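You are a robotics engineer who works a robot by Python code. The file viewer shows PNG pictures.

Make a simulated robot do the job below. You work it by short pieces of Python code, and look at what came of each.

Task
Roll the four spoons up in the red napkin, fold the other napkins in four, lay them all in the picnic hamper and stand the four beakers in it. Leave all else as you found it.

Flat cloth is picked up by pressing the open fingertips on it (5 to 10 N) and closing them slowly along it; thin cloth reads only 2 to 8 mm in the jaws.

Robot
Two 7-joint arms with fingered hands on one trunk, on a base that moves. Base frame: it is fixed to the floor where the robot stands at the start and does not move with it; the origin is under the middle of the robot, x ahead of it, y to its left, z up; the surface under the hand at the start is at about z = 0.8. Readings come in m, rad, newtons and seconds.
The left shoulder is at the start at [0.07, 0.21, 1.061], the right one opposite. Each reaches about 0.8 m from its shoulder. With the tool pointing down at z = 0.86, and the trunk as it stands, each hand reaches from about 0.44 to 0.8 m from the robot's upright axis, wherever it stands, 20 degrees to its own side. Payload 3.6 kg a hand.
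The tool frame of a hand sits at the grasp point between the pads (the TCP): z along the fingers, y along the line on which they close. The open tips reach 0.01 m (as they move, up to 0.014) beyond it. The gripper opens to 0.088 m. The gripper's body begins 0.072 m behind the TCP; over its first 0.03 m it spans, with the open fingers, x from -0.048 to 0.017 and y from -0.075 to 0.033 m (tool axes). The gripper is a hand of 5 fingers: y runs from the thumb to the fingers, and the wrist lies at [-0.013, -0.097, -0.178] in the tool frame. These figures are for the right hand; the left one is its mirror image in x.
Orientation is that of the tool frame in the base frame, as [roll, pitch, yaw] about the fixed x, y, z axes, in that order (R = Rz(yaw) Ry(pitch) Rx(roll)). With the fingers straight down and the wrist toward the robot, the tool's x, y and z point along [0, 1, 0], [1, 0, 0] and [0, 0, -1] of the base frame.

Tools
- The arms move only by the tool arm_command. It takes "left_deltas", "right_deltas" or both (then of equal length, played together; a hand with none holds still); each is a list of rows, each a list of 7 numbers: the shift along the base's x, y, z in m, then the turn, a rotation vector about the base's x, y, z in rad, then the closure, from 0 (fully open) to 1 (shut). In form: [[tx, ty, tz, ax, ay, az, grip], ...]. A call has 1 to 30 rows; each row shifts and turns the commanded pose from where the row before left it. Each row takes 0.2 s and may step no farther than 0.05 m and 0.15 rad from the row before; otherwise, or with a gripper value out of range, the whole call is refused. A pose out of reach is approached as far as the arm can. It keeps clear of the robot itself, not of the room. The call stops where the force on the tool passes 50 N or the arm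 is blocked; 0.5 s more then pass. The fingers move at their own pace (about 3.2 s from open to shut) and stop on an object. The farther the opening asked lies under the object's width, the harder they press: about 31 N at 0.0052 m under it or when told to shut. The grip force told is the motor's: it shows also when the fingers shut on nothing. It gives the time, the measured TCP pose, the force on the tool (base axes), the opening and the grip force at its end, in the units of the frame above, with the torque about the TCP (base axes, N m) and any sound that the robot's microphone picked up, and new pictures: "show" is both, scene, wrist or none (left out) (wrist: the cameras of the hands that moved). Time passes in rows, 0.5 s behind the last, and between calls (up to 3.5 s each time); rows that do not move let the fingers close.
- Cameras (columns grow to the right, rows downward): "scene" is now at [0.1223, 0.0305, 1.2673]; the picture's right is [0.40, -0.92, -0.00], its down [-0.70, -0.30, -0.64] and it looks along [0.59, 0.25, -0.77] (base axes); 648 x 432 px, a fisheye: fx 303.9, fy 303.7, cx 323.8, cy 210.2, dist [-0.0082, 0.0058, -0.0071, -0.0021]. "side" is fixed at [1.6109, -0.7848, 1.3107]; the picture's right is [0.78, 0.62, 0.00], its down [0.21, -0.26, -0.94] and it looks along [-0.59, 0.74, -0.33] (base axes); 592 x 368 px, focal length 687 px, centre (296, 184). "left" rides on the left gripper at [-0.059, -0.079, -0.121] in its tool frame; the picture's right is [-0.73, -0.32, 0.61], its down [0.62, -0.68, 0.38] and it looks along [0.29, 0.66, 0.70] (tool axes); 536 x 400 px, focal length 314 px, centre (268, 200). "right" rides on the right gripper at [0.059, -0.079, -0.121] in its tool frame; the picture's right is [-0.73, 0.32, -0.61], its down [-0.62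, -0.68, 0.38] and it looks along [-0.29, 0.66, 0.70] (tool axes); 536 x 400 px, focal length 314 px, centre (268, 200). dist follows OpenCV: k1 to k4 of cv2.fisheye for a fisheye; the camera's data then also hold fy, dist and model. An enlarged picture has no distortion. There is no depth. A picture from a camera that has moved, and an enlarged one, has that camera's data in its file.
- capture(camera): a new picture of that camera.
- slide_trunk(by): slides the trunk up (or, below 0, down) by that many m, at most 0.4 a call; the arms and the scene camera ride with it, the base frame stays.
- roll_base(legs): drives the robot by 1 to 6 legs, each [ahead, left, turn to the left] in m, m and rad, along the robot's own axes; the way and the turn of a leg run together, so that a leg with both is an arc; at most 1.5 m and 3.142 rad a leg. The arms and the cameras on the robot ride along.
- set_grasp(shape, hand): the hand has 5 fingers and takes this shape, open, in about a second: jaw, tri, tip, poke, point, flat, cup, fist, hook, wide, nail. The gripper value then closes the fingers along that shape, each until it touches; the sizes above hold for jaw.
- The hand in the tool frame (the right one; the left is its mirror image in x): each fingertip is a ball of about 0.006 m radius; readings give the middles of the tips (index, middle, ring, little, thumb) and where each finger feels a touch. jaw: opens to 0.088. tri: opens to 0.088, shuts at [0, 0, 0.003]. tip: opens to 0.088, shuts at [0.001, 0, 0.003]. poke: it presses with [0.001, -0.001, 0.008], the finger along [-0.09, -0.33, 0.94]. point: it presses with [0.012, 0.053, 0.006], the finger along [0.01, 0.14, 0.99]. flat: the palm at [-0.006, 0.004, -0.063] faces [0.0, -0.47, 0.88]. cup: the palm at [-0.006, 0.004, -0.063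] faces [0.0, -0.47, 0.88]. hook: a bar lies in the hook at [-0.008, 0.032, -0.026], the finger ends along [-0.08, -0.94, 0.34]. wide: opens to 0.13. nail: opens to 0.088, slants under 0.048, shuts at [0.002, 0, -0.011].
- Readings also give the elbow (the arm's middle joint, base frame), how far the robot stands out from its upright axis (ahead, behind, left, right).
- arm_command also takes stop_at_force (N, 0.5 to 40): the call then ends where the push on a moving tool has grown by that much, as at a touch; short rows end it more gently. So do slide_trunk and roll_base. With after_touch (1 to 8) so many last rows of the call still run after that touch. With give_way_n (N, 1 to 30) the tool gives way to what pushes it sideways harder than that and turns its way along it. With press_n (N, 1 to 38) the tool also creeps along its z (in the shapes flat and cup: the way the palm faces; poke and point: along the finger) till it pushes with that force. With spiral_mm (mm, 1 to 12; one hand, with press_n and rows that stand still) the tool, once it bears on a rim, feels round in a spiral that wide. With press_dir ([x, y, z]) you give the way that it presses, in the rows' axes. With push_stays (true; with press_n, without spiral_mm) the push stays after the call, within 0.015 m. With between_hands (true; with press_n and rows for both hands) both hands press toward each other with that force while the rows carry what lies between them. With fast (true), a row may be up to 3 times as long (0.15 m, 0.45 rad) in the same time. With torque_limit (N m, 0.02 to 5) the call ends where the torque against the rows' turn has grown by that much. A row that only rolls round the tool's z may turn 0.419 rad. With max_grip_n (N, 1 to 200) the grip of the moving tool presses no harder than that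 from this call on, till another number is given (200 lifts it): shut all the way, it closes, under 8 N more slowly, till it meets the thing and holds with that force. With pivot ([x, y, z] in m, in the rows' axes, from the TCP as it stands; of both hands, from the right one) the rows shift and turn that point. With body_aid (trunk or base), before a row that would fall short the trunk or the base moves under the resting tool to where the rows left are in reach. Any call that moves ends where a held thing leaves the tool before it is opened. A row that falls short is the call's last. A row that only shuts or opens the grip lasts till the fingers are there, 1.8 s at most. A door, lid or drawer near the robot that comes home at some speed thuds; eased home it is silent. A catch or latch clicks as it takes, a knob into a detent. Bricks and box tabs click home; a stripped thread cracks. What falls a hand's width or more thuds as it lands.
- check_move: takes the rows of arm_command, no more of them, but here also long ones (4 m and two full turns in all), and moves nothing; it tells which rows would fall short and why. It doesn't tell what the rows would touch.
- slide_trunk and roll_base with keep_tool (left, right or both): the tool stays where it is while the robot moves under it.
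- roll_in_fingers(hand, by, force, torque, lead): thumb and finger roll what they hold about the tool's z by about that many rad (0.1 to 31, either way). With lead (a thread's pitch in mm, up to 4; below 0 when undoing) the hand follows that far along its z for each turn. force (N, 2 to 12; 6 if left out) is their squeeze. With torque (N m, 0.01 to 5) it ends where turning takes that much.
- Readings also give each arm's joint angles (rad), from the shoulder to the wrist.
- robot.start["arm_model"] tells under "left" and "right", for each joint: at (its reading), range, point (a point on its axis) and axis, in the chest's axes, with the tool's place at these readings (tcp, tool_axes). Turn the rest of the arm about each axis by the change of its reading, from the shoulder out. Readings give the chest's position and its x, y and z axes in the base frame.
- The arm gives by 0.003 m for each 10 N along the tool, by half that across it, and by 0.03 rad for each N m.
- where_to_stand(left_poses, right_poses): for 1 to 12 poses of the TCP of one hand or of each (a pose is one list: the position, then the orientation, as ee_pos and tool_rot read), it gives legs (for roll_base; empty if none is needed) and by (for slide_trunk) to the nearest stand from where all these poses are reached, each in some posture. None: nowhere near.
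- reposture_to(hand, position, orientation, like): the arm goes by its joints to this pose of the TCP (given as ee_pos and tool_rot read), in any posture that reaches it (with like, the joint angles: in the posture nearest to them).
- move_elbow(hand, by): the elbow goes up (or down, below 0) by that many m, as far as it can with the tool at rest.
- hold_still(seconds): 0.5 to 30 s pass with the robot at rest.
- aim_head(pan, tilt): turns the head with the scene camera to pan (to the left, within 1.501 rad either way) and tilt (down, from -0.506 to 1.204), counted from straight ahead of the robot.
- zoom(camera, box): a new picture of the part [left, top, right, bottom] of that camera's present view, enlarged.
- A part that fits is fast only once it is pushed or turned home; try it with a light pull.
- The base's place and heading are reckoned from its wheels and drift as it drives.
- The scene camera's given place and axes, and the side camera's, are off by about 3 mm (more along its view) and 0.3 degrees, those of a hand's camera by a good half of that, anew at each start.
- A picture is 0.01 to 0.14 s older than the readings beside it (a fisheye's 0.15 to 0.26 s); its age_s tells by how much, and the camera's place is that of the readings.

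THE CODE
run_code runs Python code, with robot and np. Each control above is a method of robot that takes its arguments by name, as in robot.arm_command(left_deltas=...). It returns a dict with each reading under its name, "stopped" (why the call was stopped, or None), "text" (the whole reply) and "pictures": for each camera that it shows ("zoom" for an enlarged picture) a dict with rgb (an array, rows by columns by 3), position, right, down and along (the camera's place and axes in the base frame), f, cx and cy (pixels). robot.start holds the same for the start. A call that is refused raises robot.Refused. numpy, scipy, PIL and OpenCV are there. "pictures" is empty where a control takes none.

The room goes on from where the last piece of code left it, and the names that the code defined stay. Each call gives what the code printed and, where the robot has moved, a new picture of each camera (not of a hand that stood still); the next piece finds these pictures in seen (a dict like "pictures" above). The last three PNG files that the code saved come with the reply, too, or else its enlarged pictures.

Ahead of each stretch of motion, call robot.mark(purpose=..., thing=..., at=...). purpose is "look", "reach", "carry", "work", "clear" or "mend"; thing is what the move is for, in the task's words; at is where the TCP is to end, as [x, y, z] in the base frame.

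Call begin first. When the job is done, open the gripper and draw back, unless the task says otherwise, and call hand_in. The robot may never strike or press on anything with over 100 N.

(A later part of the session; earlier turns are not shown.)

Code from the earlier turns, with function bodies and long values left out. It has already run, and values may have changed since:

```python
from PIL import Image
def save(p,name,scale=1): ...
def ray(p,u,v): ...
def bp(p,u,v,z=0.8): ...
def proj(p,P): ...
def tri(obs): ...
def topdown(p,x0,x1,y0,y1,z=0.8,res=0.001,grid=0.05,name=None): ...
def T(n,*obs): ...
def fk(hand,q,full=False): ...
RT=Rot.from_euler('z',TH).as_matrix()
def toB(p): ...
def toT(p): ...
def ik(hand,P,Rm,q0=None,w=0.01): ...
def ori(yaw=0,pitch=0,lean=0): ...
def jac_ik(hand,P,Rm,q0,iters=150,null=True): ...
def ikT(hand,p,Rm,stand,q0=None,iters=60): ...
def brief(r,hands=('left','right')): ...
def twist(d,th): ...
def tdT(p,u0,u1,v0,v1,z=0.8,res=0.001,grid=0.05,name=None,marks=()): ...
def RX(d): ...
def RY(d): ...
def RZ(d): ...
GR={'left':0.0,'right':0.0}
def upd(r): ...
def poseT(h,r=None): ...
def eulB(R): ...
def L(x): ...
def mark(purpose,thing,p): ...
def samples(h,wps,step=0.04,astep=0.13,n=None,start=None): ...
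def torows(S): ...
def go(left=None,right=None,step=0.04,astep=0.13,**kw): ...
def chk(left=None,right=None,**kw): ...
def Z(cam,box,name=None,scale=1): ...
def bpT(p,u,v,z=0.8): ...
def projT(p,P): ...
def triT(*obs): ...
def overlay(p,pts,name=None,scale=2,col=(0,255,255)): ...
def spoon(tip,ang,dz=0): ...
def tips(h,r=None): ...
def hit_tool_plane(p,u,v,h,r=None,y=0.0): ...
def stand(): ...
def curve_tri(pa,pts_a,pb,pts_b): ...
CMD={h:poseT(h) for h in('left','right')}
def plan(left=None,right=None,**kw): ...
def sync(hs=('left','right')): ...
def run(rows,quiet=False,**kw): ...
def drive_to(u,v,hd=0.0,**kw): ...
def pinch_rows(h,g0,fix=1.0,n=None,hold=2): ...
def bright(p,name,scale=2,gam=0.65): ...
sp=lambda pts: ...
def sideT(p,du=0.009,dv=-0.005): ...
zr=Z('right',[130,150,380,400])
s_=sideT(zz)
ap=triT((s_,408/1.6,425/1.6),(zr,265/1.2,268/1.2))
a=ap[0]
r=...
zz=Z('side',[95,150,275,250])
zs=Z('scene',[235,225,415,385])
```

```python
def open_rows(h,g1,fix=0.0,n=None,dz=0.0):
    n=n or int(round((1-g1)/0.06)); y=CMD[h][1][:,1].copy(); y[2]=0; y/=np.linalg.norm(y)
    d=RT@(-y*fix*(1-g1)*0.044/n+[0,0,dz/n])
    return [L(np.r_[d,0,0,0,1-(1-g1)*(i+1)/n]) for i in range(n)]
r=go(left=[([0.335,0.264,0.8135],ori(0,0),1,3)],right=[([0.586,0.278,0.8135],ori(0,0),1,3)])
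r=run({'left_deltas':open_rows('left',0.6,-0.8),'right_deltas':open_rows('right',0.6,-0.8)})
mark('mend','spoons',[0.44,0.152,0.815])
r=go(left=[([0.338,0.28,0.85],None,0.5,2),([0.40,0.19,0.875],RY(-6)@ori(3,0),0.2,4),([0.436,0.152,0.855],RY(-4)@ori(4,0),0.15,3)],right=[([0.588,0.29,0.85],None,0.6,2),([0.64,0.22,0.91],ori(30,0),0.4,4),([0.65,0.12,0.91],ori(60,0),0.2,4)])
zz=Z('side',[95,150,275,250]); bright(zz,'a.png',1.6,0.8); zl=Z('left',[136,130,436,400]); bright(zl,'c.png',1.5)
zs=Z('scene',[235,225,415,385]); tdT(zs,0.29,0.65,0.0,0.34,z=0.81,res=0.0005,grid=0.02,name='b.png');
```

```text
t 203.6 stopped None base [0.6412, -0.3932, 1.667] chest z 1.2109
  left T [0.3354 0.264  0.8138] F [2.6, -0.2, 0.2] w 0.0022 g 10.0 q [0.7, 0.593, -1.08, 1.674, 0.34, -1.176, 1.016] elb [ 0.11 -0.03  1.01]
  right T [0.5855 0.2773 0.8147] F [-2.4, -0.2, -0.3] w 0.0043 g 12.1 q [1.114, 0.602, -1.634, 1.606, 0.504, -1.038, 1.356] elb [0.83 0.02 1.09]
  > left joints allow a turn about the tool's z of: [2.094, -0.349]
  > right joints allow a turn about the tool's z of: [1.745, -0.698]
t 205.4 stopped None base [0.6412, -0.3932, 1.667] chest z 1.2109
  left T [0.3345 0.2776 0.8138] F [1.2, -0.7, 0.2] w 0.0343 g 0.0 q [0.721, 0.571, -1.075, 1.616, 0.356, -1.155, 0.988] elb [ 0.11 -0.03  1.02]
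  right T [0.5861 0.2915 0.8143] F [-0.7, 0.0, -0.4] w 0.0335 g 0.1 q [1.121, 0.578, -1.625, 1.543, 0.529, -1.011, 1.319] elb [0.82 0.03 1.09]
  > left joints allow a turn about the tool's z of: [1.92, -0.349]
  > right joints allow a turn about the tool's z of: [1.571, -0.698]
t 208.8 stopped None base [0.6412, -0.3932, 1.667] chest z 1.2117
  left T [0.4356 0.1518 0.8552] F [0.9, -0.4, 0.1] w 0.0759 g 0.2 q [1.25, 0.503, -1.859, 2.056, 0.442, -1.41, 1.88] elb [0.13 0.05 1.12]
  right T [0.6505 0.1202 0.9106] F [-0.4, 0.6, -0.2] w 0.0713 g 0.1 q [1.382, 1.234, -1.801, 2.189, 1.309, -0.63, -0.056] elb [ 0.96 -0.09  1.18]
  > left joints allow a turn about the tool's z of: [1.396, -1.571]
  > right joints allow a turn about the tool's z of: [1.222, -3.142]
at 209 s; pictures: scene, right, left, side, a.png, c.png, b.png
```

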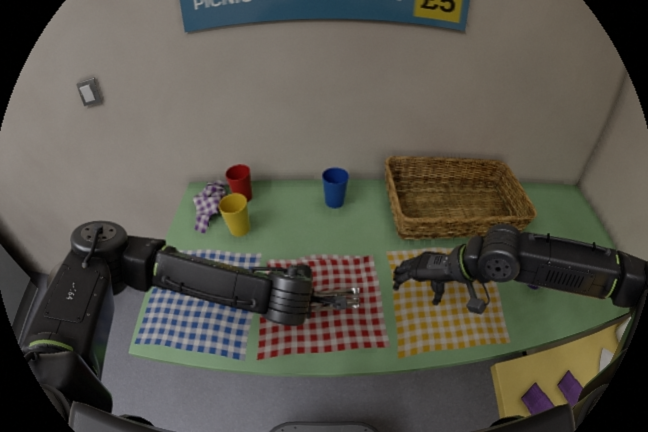

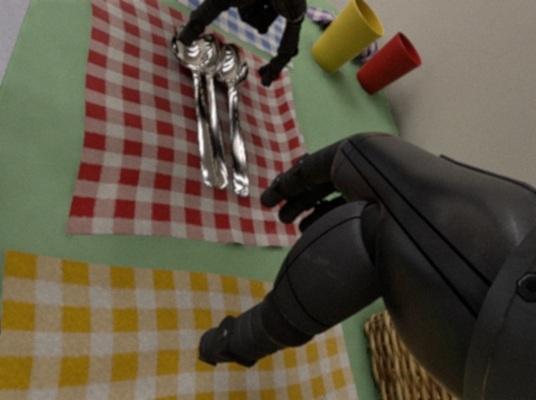

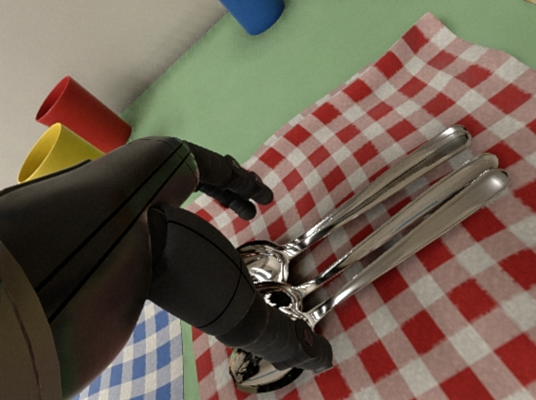

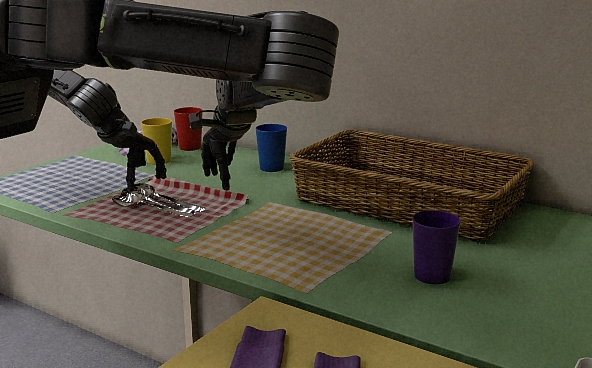

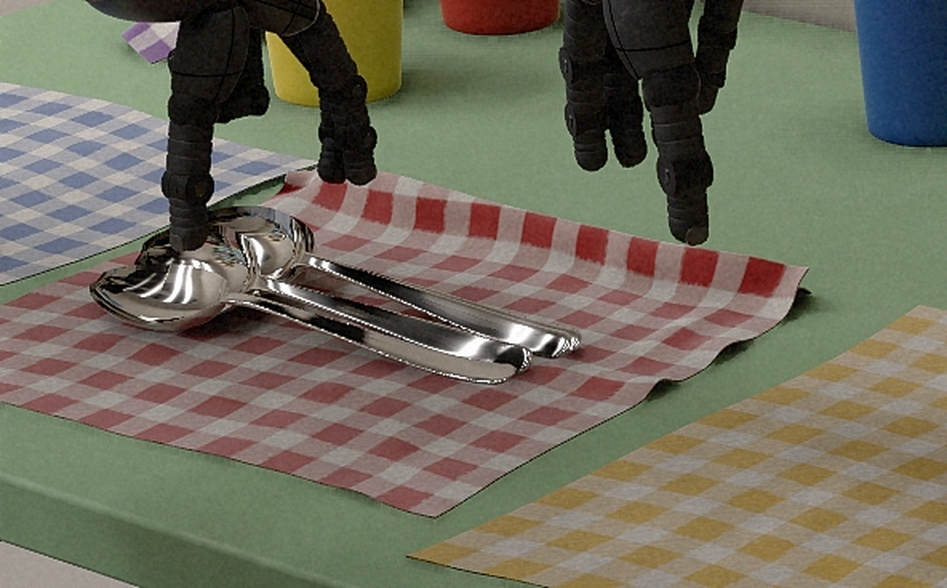

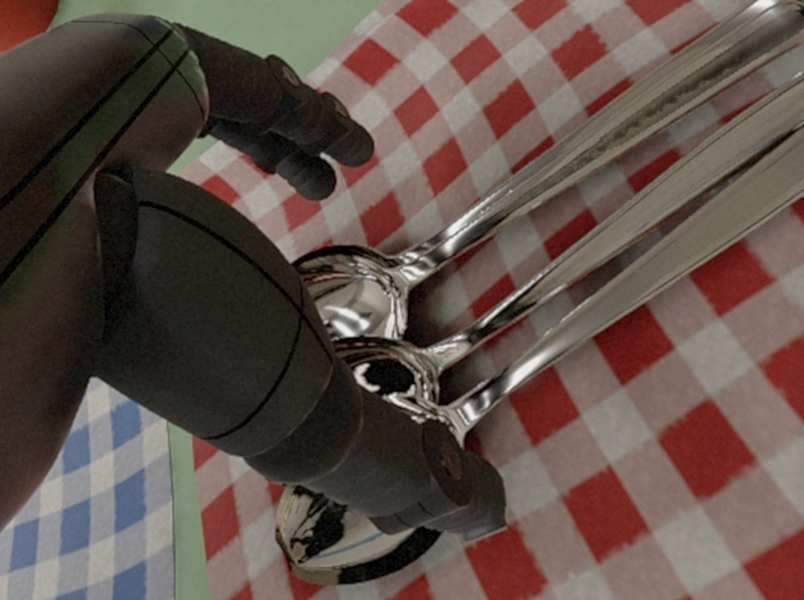

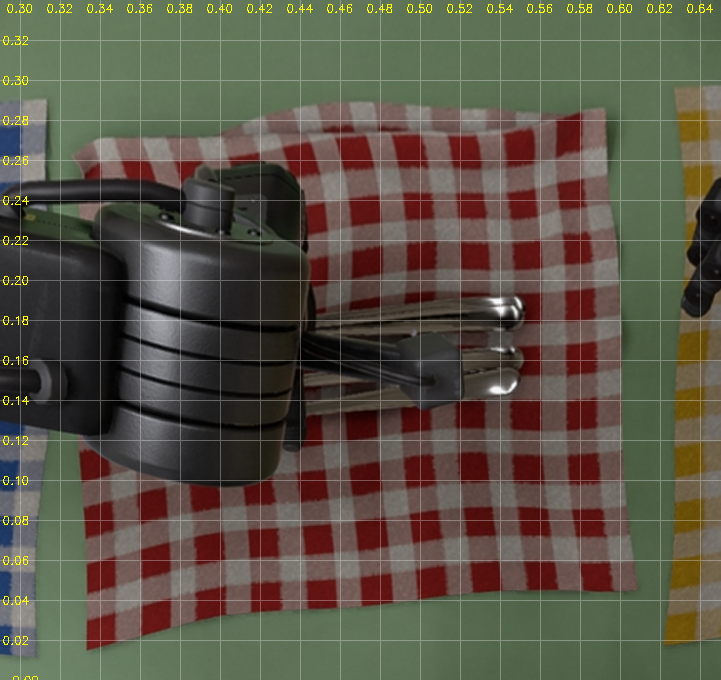

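```python
r=go(left=[([0.440,0.151,0.8138],RY(-2)@ori(3,1),0.22,4),([0.439,0.168,0.8138],None,0.62,10),(None,None,None,1)],max_grip_n=6)
zz=Z('side',[100,165,220,235]); bright(zz,'a.png',1.6,0.8); zl=Z('left',[136,130,436,400]); bright(zl,'c.png',1.5)
```

```text
t 212.6 stopped None base [0.6412, -0.3932, 1.667] chest z 1.2116
  left T [0.4383 0.1673 0.8145] F [1.1, -0.2, -0.8] w 0.0332 g 0.2 q [1.29, 0.408, -2.011, 1.906, 0.421, -1.302, 1.953] elb [0.16 0.06 1.12]
  > left joints allow a turn about the tool's z of: [6.283, -1.571]
at 213 s; pictures: scene, left, side, a.png, c.png
```

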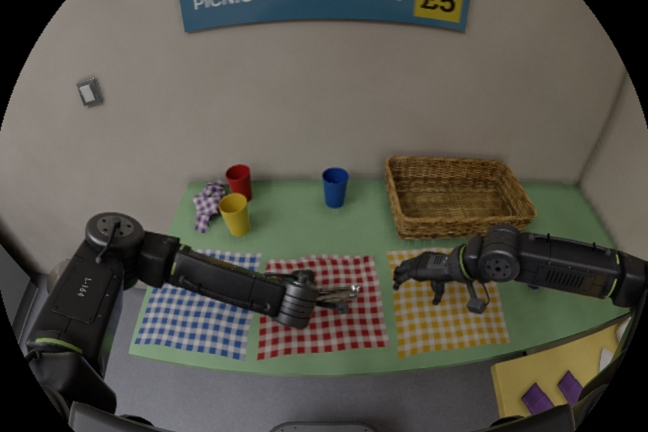

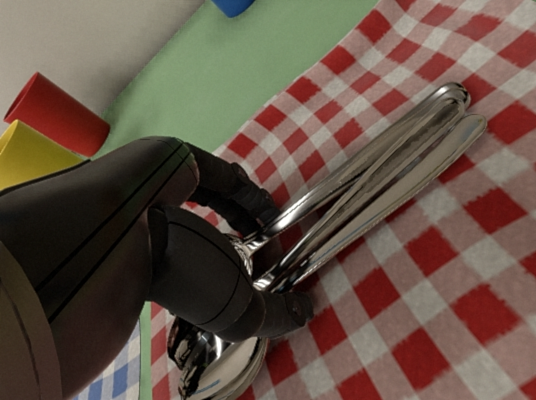

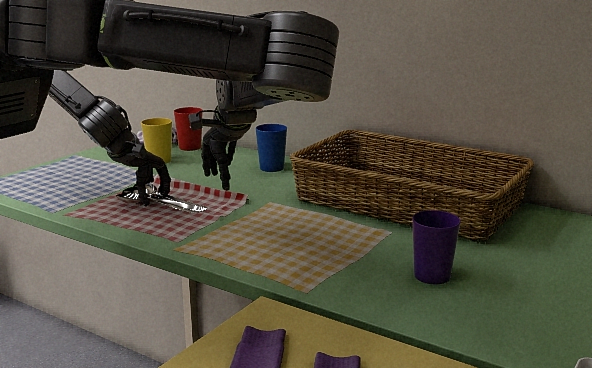

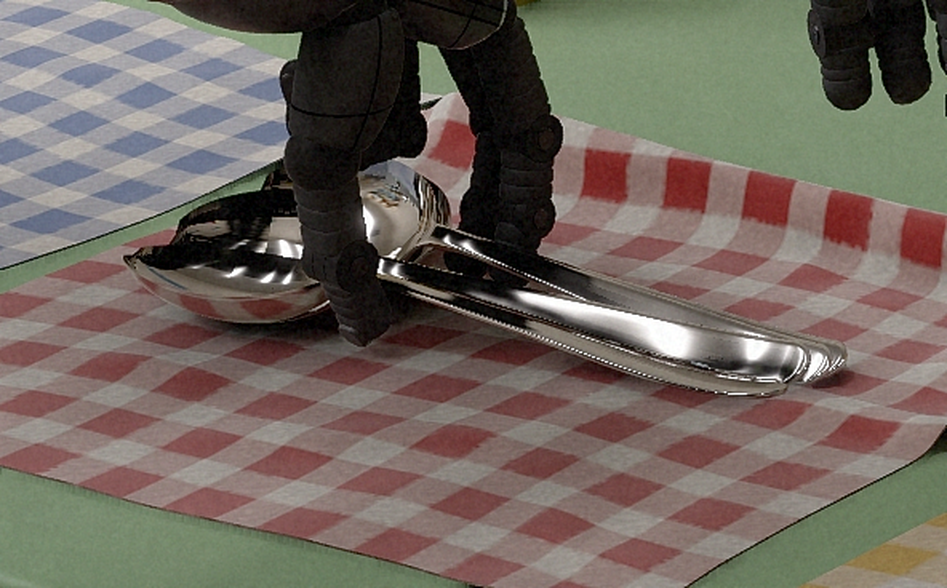

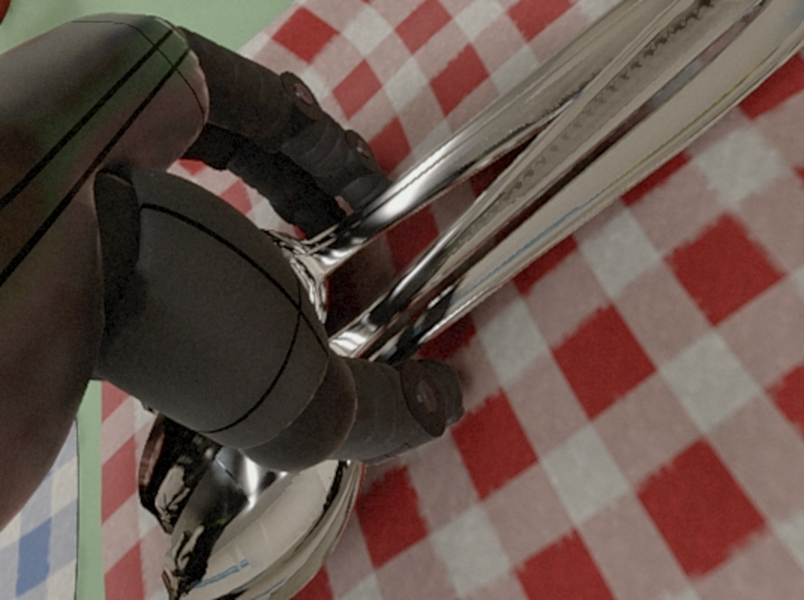

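```python
r=go(left=[([0.439,0.162,0.816],None,0.42,3),([0.43,0.157,0.85],None,0.2,3),([0.396,0.153,0.852],RY(-2)@ori(8,0),0.0,3)])
zz=Z('side',[100,165,220,235]); overlay(sideT(zz),tips('left')[[0,1,4]],'a.png',1.6); zl=Z('left',[136,130,436,400]); zr=Z('right',[140,0,300,200])
a=tdT(zl,0.34,0.58,0.07,0.23,z=0.817,res=0.0004,grid=0.02,marks=tips('left')[[0,1,4]]); b=tdT(zr,0.34,0.58,0.07,0.23,z=0.817,res=0.0004,grid=0.02,marks=tips('left')[[0,1,4]])
Image.fromarray(np.vstack([a,b])).save('b.png')
```

```text
t 215.0 stopped None base [0.6412, -0.3932, 1.667] chest z 1.2115
  left T [0.3958 0.1525 0.8523] F [1.6, -0.6, -0.7] w 0.0832 g 0.1 q [1.443, 0.52, -2.084, 2.094, 0.506, -1.353, 2.056] elb [0.13 0.06 1.16]
  > left joints allow a turn about the tool's z of: [1.396, -1.396]
at 215 s; pictures: scene, left, side, a.png, b.png
```

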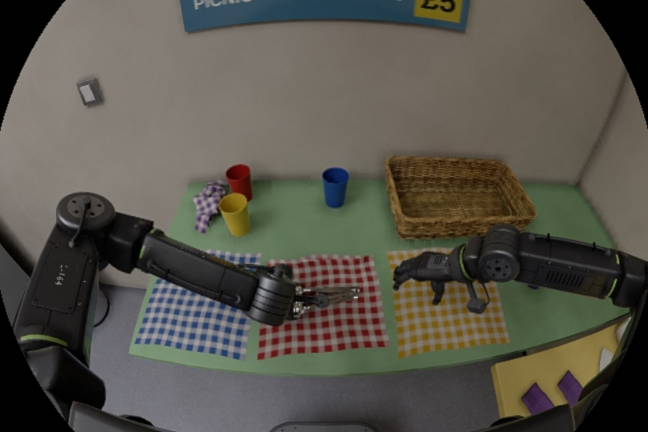

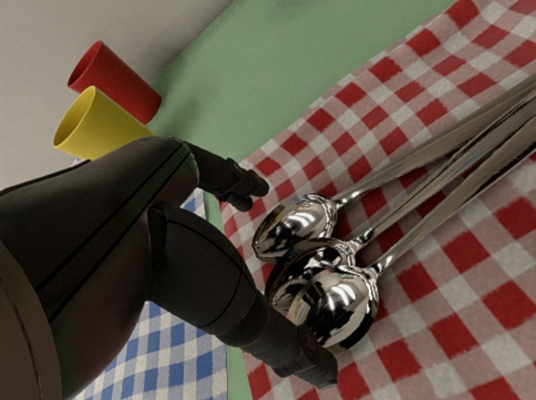

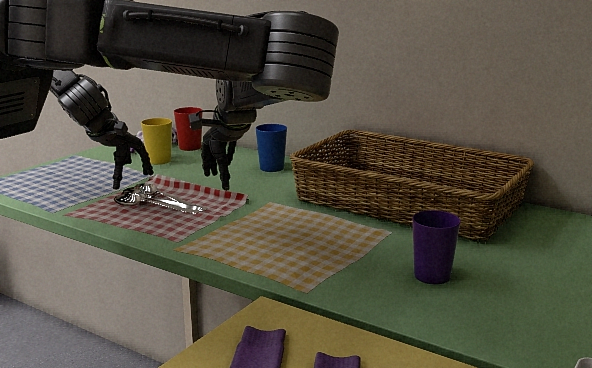

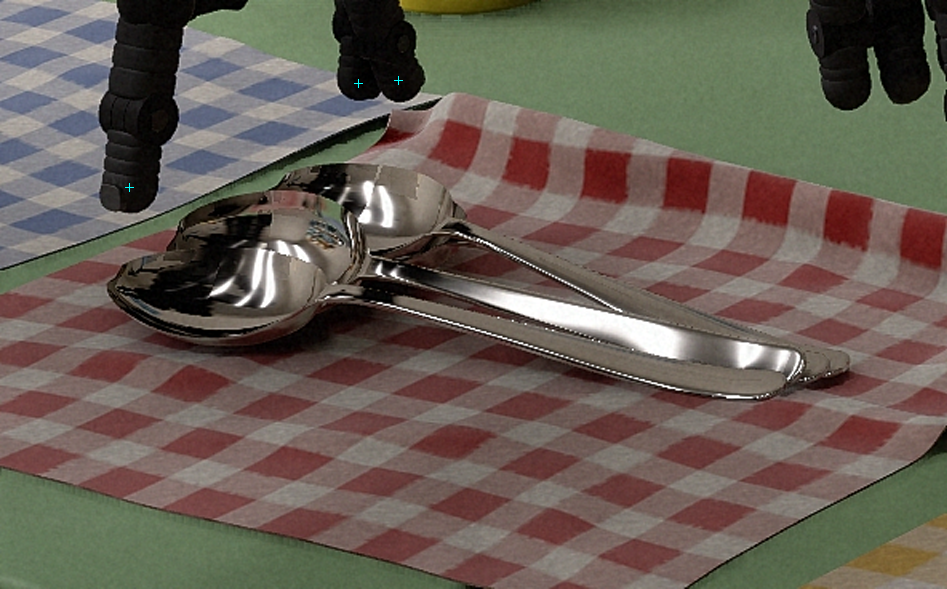

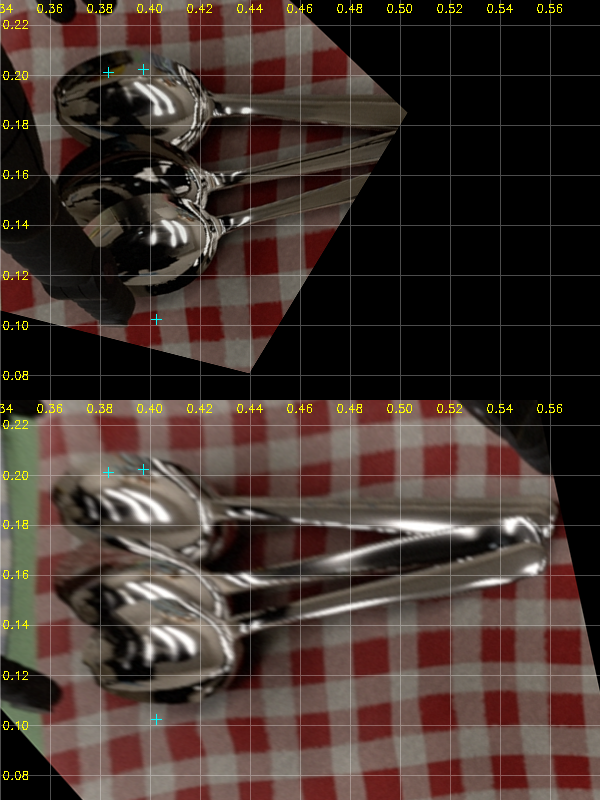

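```python
def tcp_for(R,tip_tool,tip_T): return np.array(tip_T,float)-R@np.array(tip_tool,float)
Ra=ori(6,14); Rb=ori(6,0); th=[0,-0.0497,0.0012]
r=go(left=[(tcp_for(Ra,th,[0.400,0.099,0.835]),Ra,0,2),(tcp_for(Ra,th,[0.400,0.099,0.8135]),Ra,0,2),(tcp_for(Ra,th,[0.398,0.121,0.8135]),Ra,0,5),(tcp_for(Rb,th,[0.398,0.122,0.8145]),Rb,0,3),([0.392,0.187,0.816],Rb,0.46,10),(None,None,None,1)],max_grip_n=6)
zz=Z('side',[100,165,220,235]); bright(zz,'a.png',1.6,0.8); zl=Z('left',[136,130,436,400]); bright(zl,'c.png',1.3)
```

```text
t 220.8 stopped None base [0.6412, -0.3932, 1.667] chest z 1.2098
  left T [0.3915 0.1869 0.8167] F [1.2, -0.2, -0.4] w 0.0483 g 0.1 q [1.531, 0.389, -2.272, 1.906, 0.541, -1.161, 2.117] elb [0.16 0.07 1.18]
  > left joints allow a turn about the tool's z of: [3.316, -1.745]
at 221 s; pictures: scene, left, side, a.png, c.png
```

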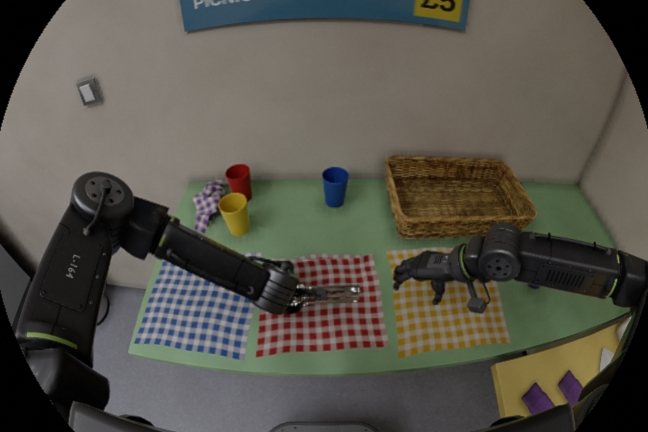

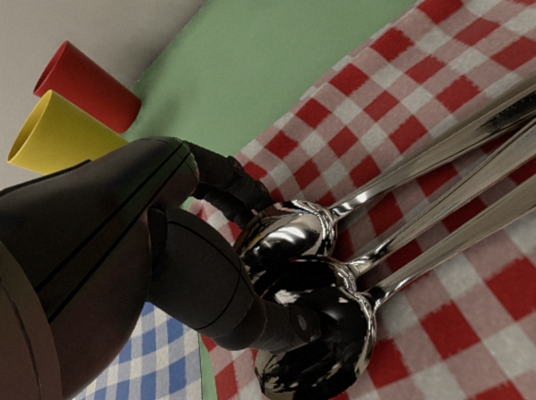

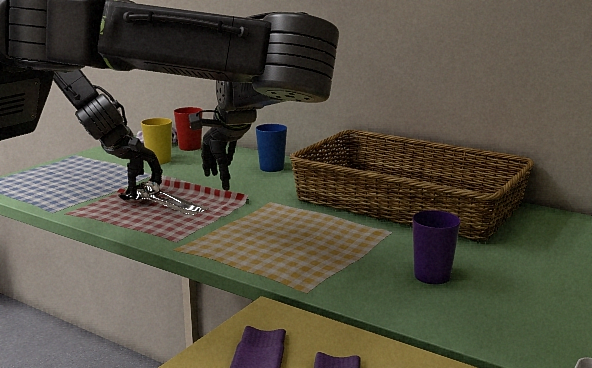

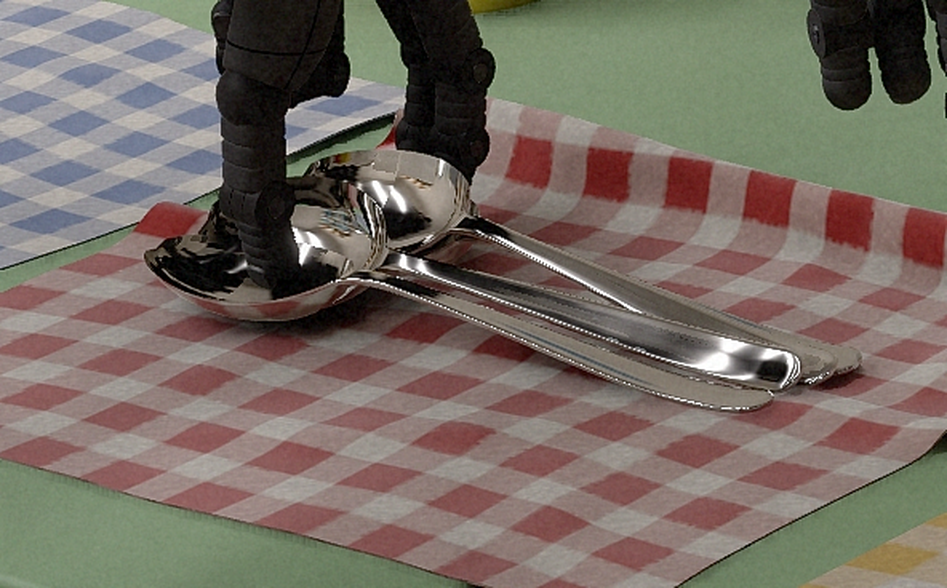

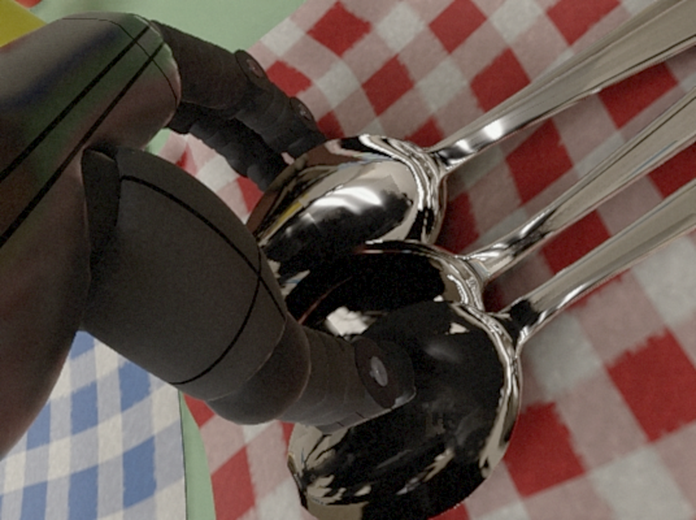

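```python
r=go(left=[([0.392,0.189,0.822],None,0.36,2),([0.40,0.18,0.85],None,0.45,3),([0.438,0.158,0.852],RY(-2)@ori(6,0),0.55,3)])
zz=Z('side',[100,165,220,235]); overlay(sideT(zz),tips('left')[[0,1,4]],'a.png',1.6); zl=Z('left',[136,130,436,400]); zr=Z('right',[140,0,300,200])
a=tdT(zl,0.34,0.58,0.09,0.25,z=0.818,res=0.0003,grid=0.01,marks=tips('left')[[0,1,4]]); b=tdT(zr,0.34,0.58,0.09,0.25,z=0.818,res=0.0003,grid=0.01,marks=tips('left')[[0,1,4]])
Image.fromarray(np.vstack([a,b])).save('b.png')
```

```text
t 223.1 stopped None base [0.6412, -0.3932, 1.667] chest z 1.2115
  left T [0.4374 0.1575 0.8524] F [1.1, 0.1, -0.6] w 0.0392 g 0.0 q [1.555, 0.319, -2.187, 2.011, 0.611, -1.293, 2.171] elb [0.18 0.08 1.19]
  > left joints allow a turn about the tool's z of: [6.283, -1.571]
at 223 s; pictures: scene, left, side, a.png, b.png
```

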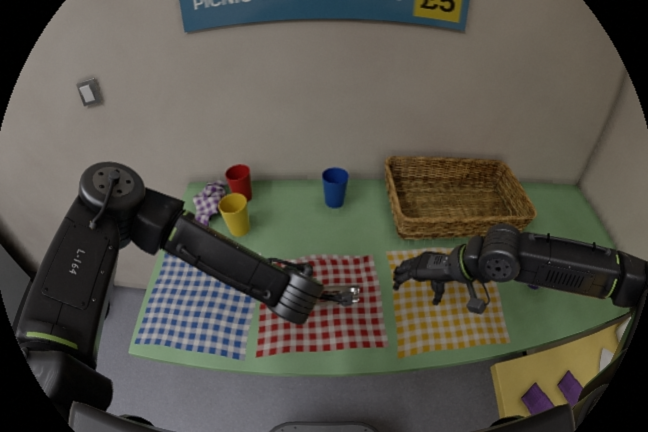

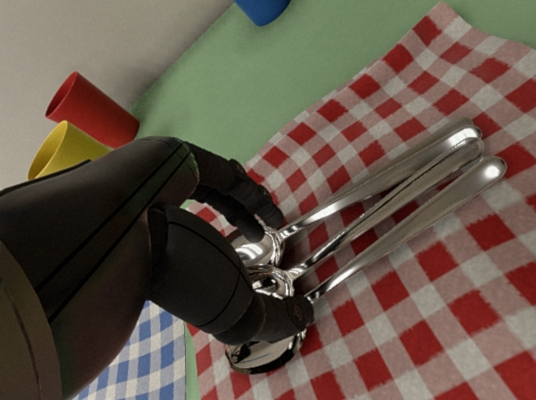

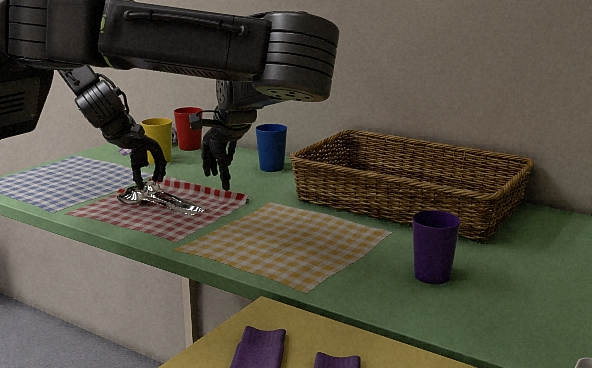

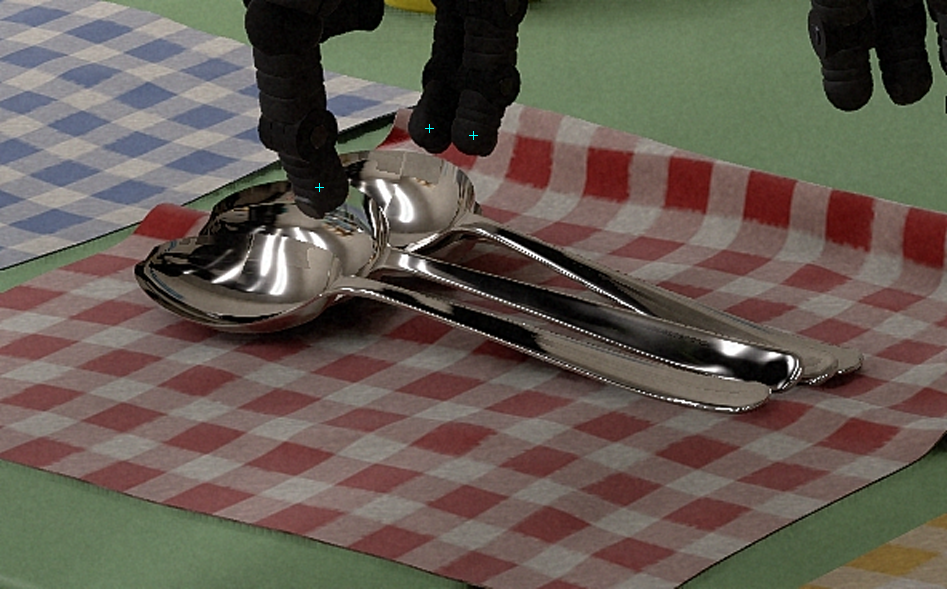

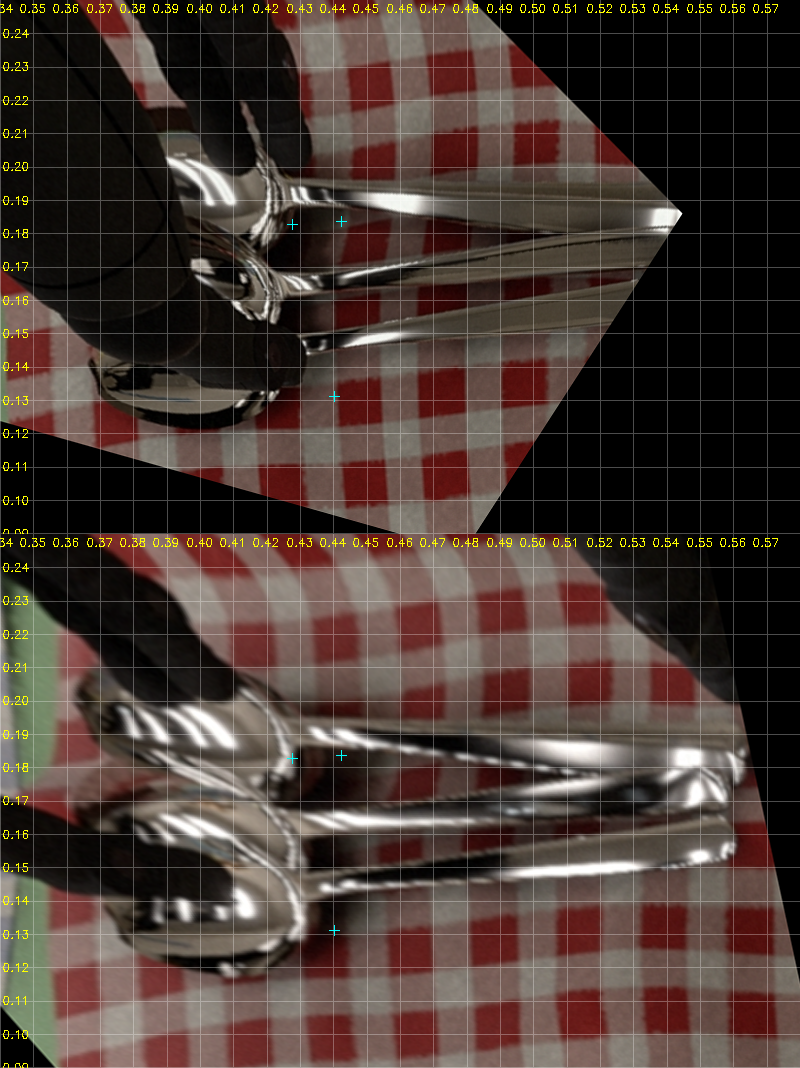

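```python
r=go(left=[([0.4385,0.1555,0.835],RY(-2)@ori(6,0),0.64,2),([0.4385,0.1555,0.8135],None,0.64,3),([0.4385,0.158,0.8135],None,1.0,8),(None,None,1.0,2)],max_grip_n=5); print(r['left_fingertips'])
zz=Z('side',[100,160,220,230]); bright(zz,'a.png',1.6,0.8); zl=Z('left',[136,130,436,400]); bright(zl,'c.png',1.3)
```

```text
t 228.8 stopped None base [0.6412, -0.3932, 1.667] chest z 1.2117
  left T [0.4387 0.1577 0.8136] F [1.4, -0.2, -0.6] w 0.0065 g 4.7 q [1.468, 0.286, -2.225, 1.92, 0.534, -1.258, 2.197] elb [0.19 0.08 1.16]
  > left_touch: [[-0.0084, 0.0043, -0.0045], [0.0094, 0.0058, -0.0026], -, -, [-0.0013, -0.0005, -0.005]]
  > left joints allow a turn about the tool's z of: [6.283, -1.571]
[[-0.0066, 0.0067, 0.0029], [0.0066, 0.0067, 0.0018], [0.0206, -0.004, -0.0544], [0.0316, -0.0053, -0.0581], [-0.0004, -0.0026, 0.0001]]
at 229 s; pictures: scene, left, side, a.png, c.png
```

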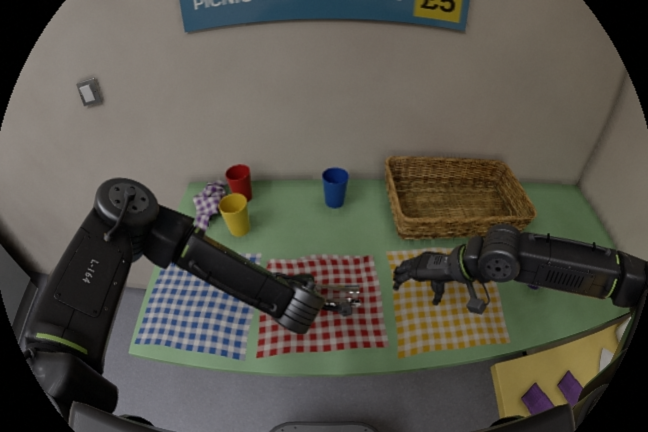

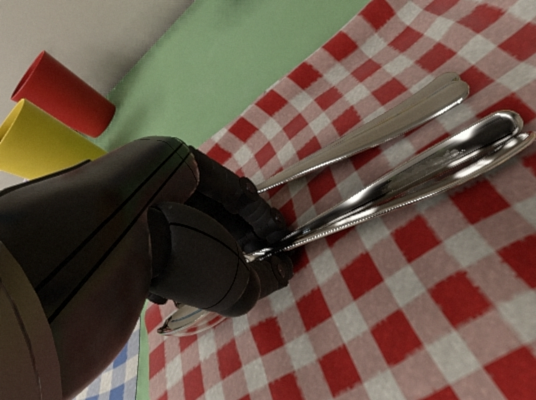

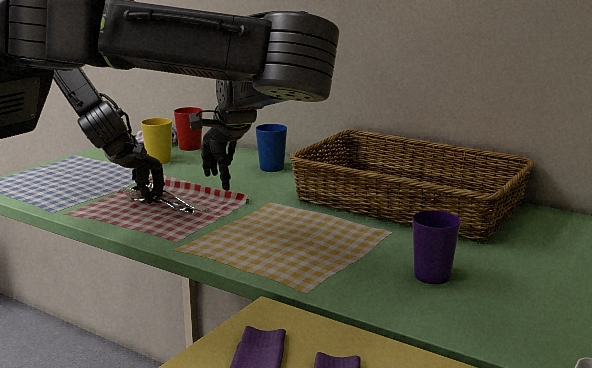

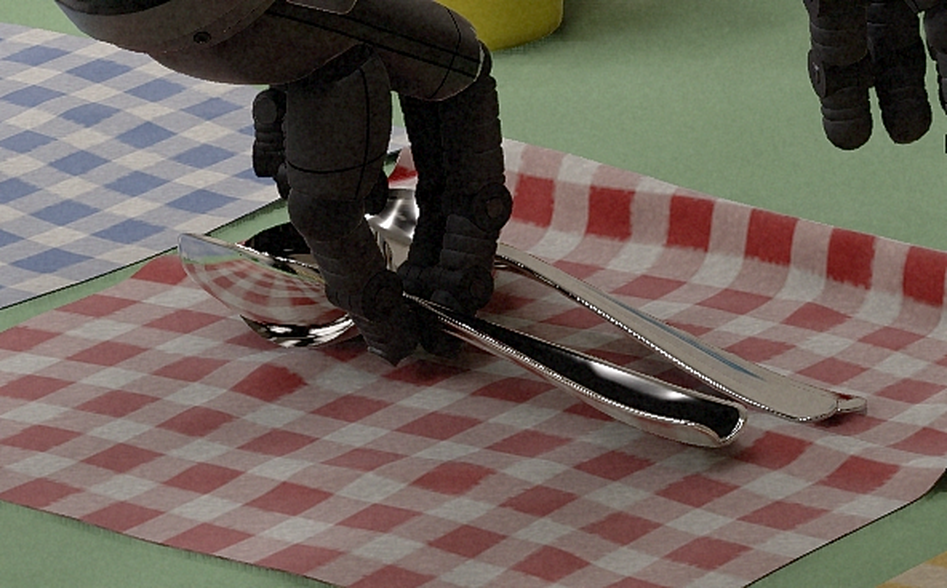

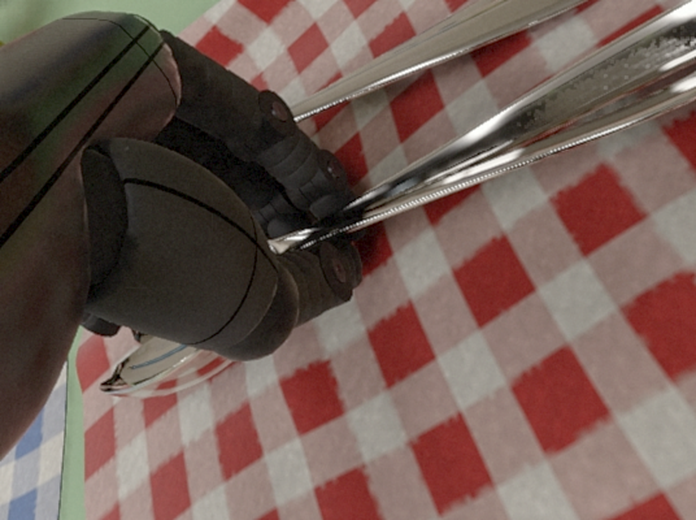

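```python
r=go(left=[([0.4387,0.160,0.84],None,1.0,5)]); print(r['left_fingertips'])
zz=Z('side',[100,155,220,225]); bright(zz,'a.png',1.6,0.8); zl=Z('left',[136,130,436,400]); bright(zl,'c.png',1.3); zr=Z('right',[140,0,300,200]); bright(zr,'b.png',1.3)
```

```text
t 230.5 stopped None base [0.6412, -0.3932, 1.667] chest z 1.2117
  left T [0.4384 0.1595 0.84  ] F [1.2, -0.5, -2.3] w 0.0046 g 5.0 q [1.518, 0.312, -2.189, 1.976, 0.583, -1.285, 2.166] elb [0.19 0.08 1.18]
  > left_touch: [-, [0.0083, 0.0029, -0.0015], -, -, -]
  > left joints allow a turn about the tool's z of: [6.283, -1.571]
[[-0.0059, 0.007, 0.0027], [0.007, 0.0061, 0.0027], [0.0206, -0.004, -0.0544], [0.0316, -0.0053, -0.0581], [-0.0006, -0.0032, 0.0014]]
at 230 s; pictures: scene, left, side, a.png, c.png, b.png
```

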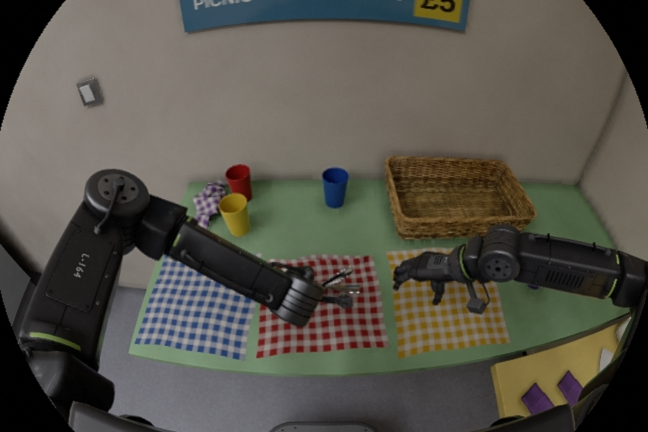

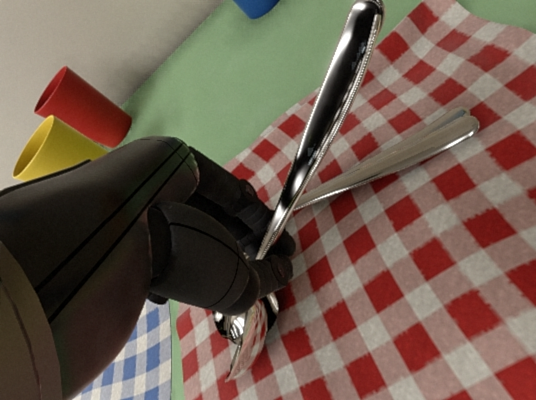

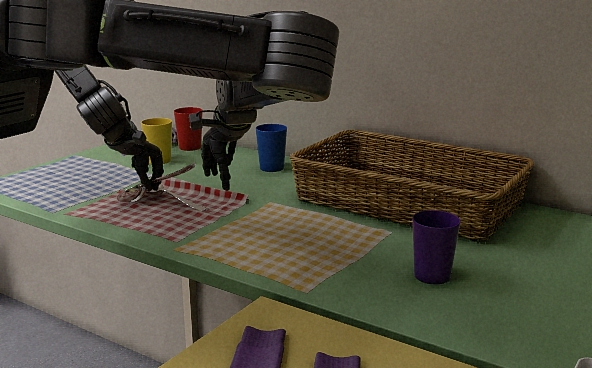

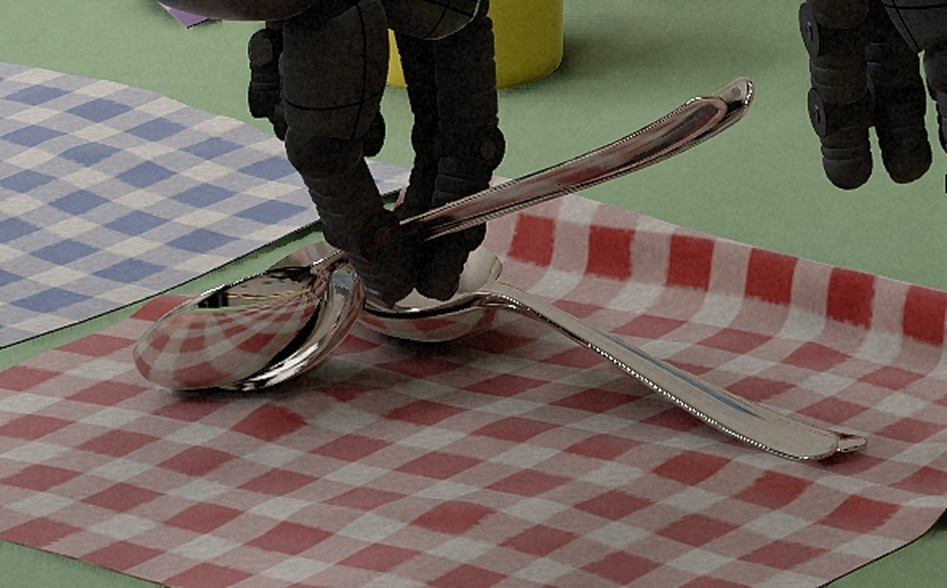

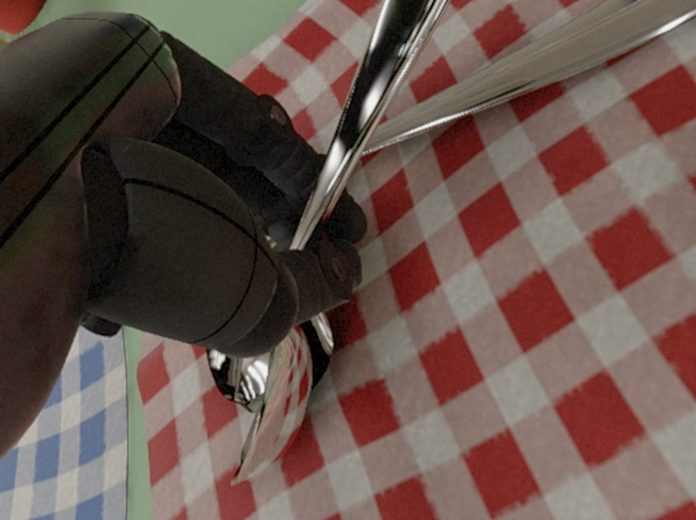

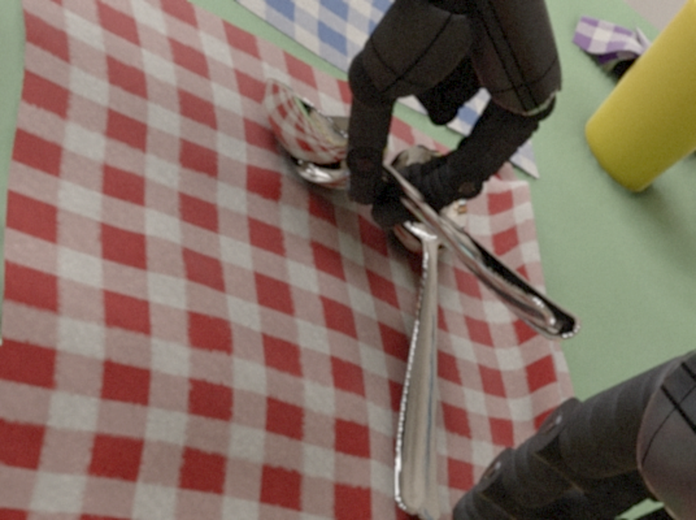

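```python
r=go(left=[([0.4387,0.165,0.862],RZ(-12)@RY(14)@ori(0,0),1.0,8)]); print(r['left_fingertips'])
zz=Z('side',[100,150,220,220]); bright(zz,'a.png',1.6,0.8); zl=Z('left',[136,130,436,400]); bright(zl,'c.png',1.3); zr=Z('right',[140,0,300,200]); bright(zr,'b.png',1.3)
```

```text
t 232.6 stopped None base [0.6412, -0.3932, 1.667] chest z 1.2091
  left T [0.439  0.1644 0.8625] F [1.5, -0.5, -0.4] w 0.0022 g 5.2 q [1.665, 0.201, -2.257, 1.979, 0.695, -1.269, 1.84] elb [0.22 0.09 1.22]
  > left joints allow a turn about the tool's z of: [1.047, -1.222]
[[-0.0068, 0.0045, 0.0025], [0.0066, 0.0054, 0.0026], [0.0206, -0.004, -0.0544], [0.0316, -0.0053, -0.0581], [-0.0006, -0.0032, 0.0014]]
at 233 s; pictures: scene, left, side, a.png, c.png, b.png
```

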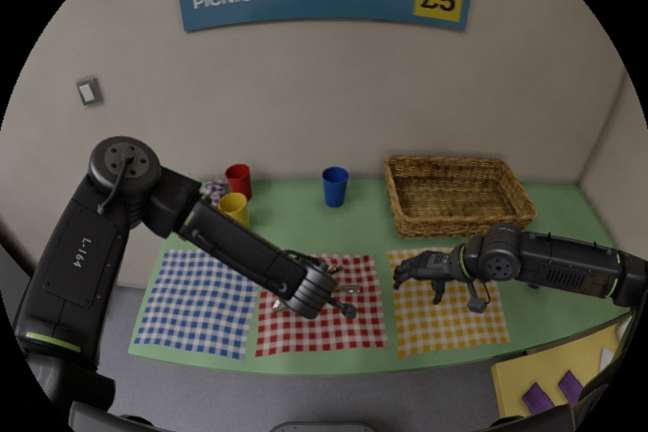

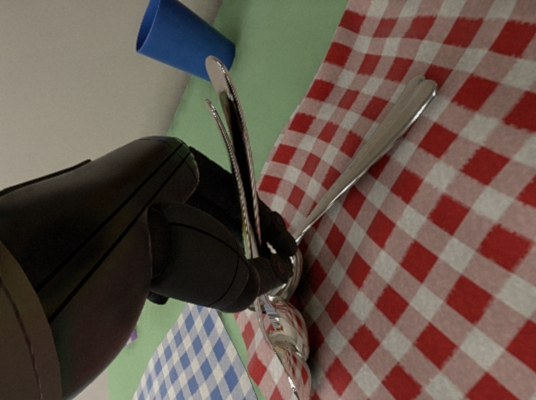

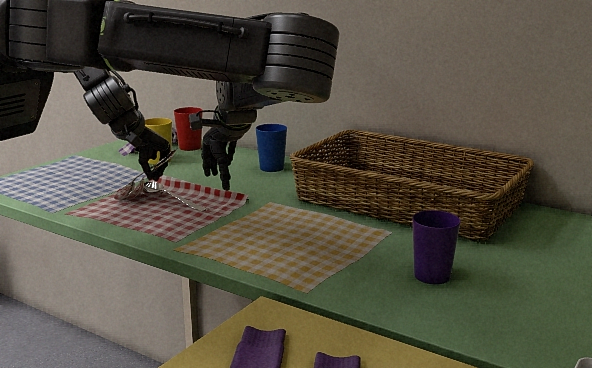

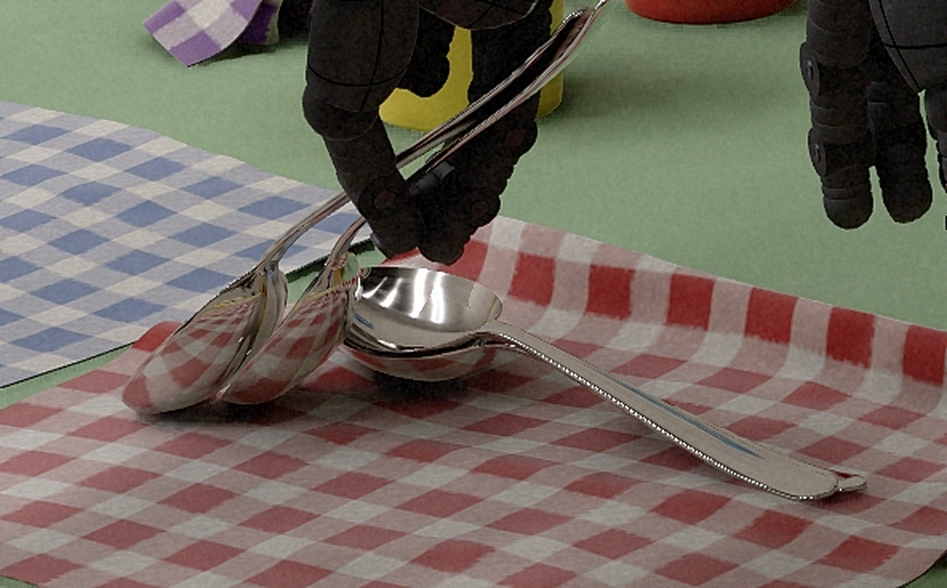

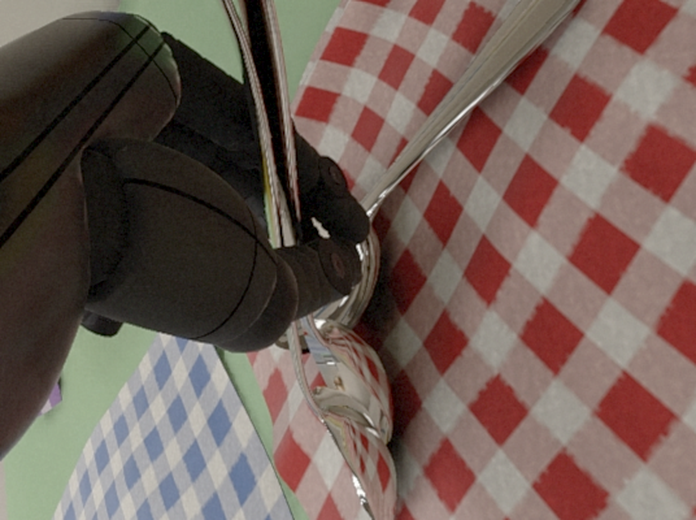

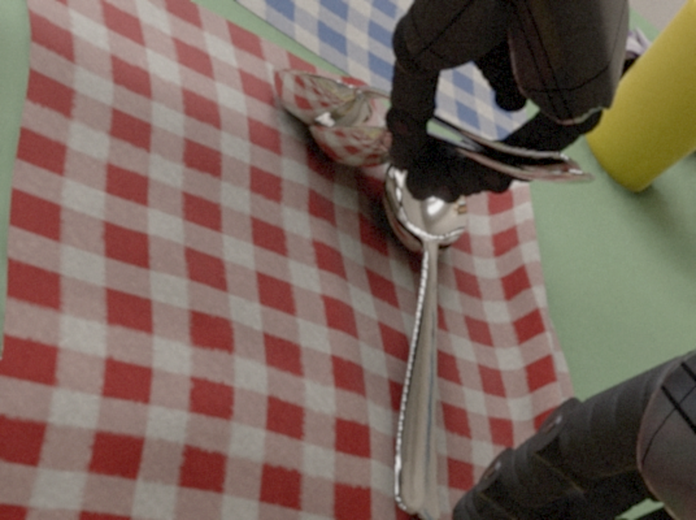

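```python
r=go(left=[([0.455,0.152,0.842],RZ(-6)@RY(4)@ori(0,0),1.0,4),([0.464,0.138,0.8145],ori(0,0),1.0,5),(None,None,0.68,6),([0.46,0.138,0.852],None,0.65,3)]); 
zz=Z('side',[100,165,220,235]); bright(zz,'a.png',1.6,0.8); zl=Z('left',[136,130,536,400]); zr=Z('right',[120,0,300,200])
a=tdT(zl,0.34,0.58,0.07,0.23,z=0.818,res=0.0003,grid=0.01,marks=tips('left')[[0,1,4]]); b=tdT(zr,0.34,0.58,0.07,0.23,z=0.818,res=0.0003,grid=0.01,marks=tips('left')[[0,1,4]])
Image.fromarray(np.vstack([a,b])).save('b.png')
```

```text
t 238.7 stopped None base [0.6412, -0.3932, 1.667] chest z 1.2122
  left T [0.4602 0.1377 0.8526] F [1.3, -0.1, -0.4] w 0.0297 g 0.1 q [1.552, 0.251, -2.192, 2.032, 0.6, -1.311, 2.136] elb [0.2  0.09 1.19]
  > left joints allow a turn about the tool's z of: [6.283, -1.571]
at 239 s; pictures: scene, left, side, a.png, b.png
```

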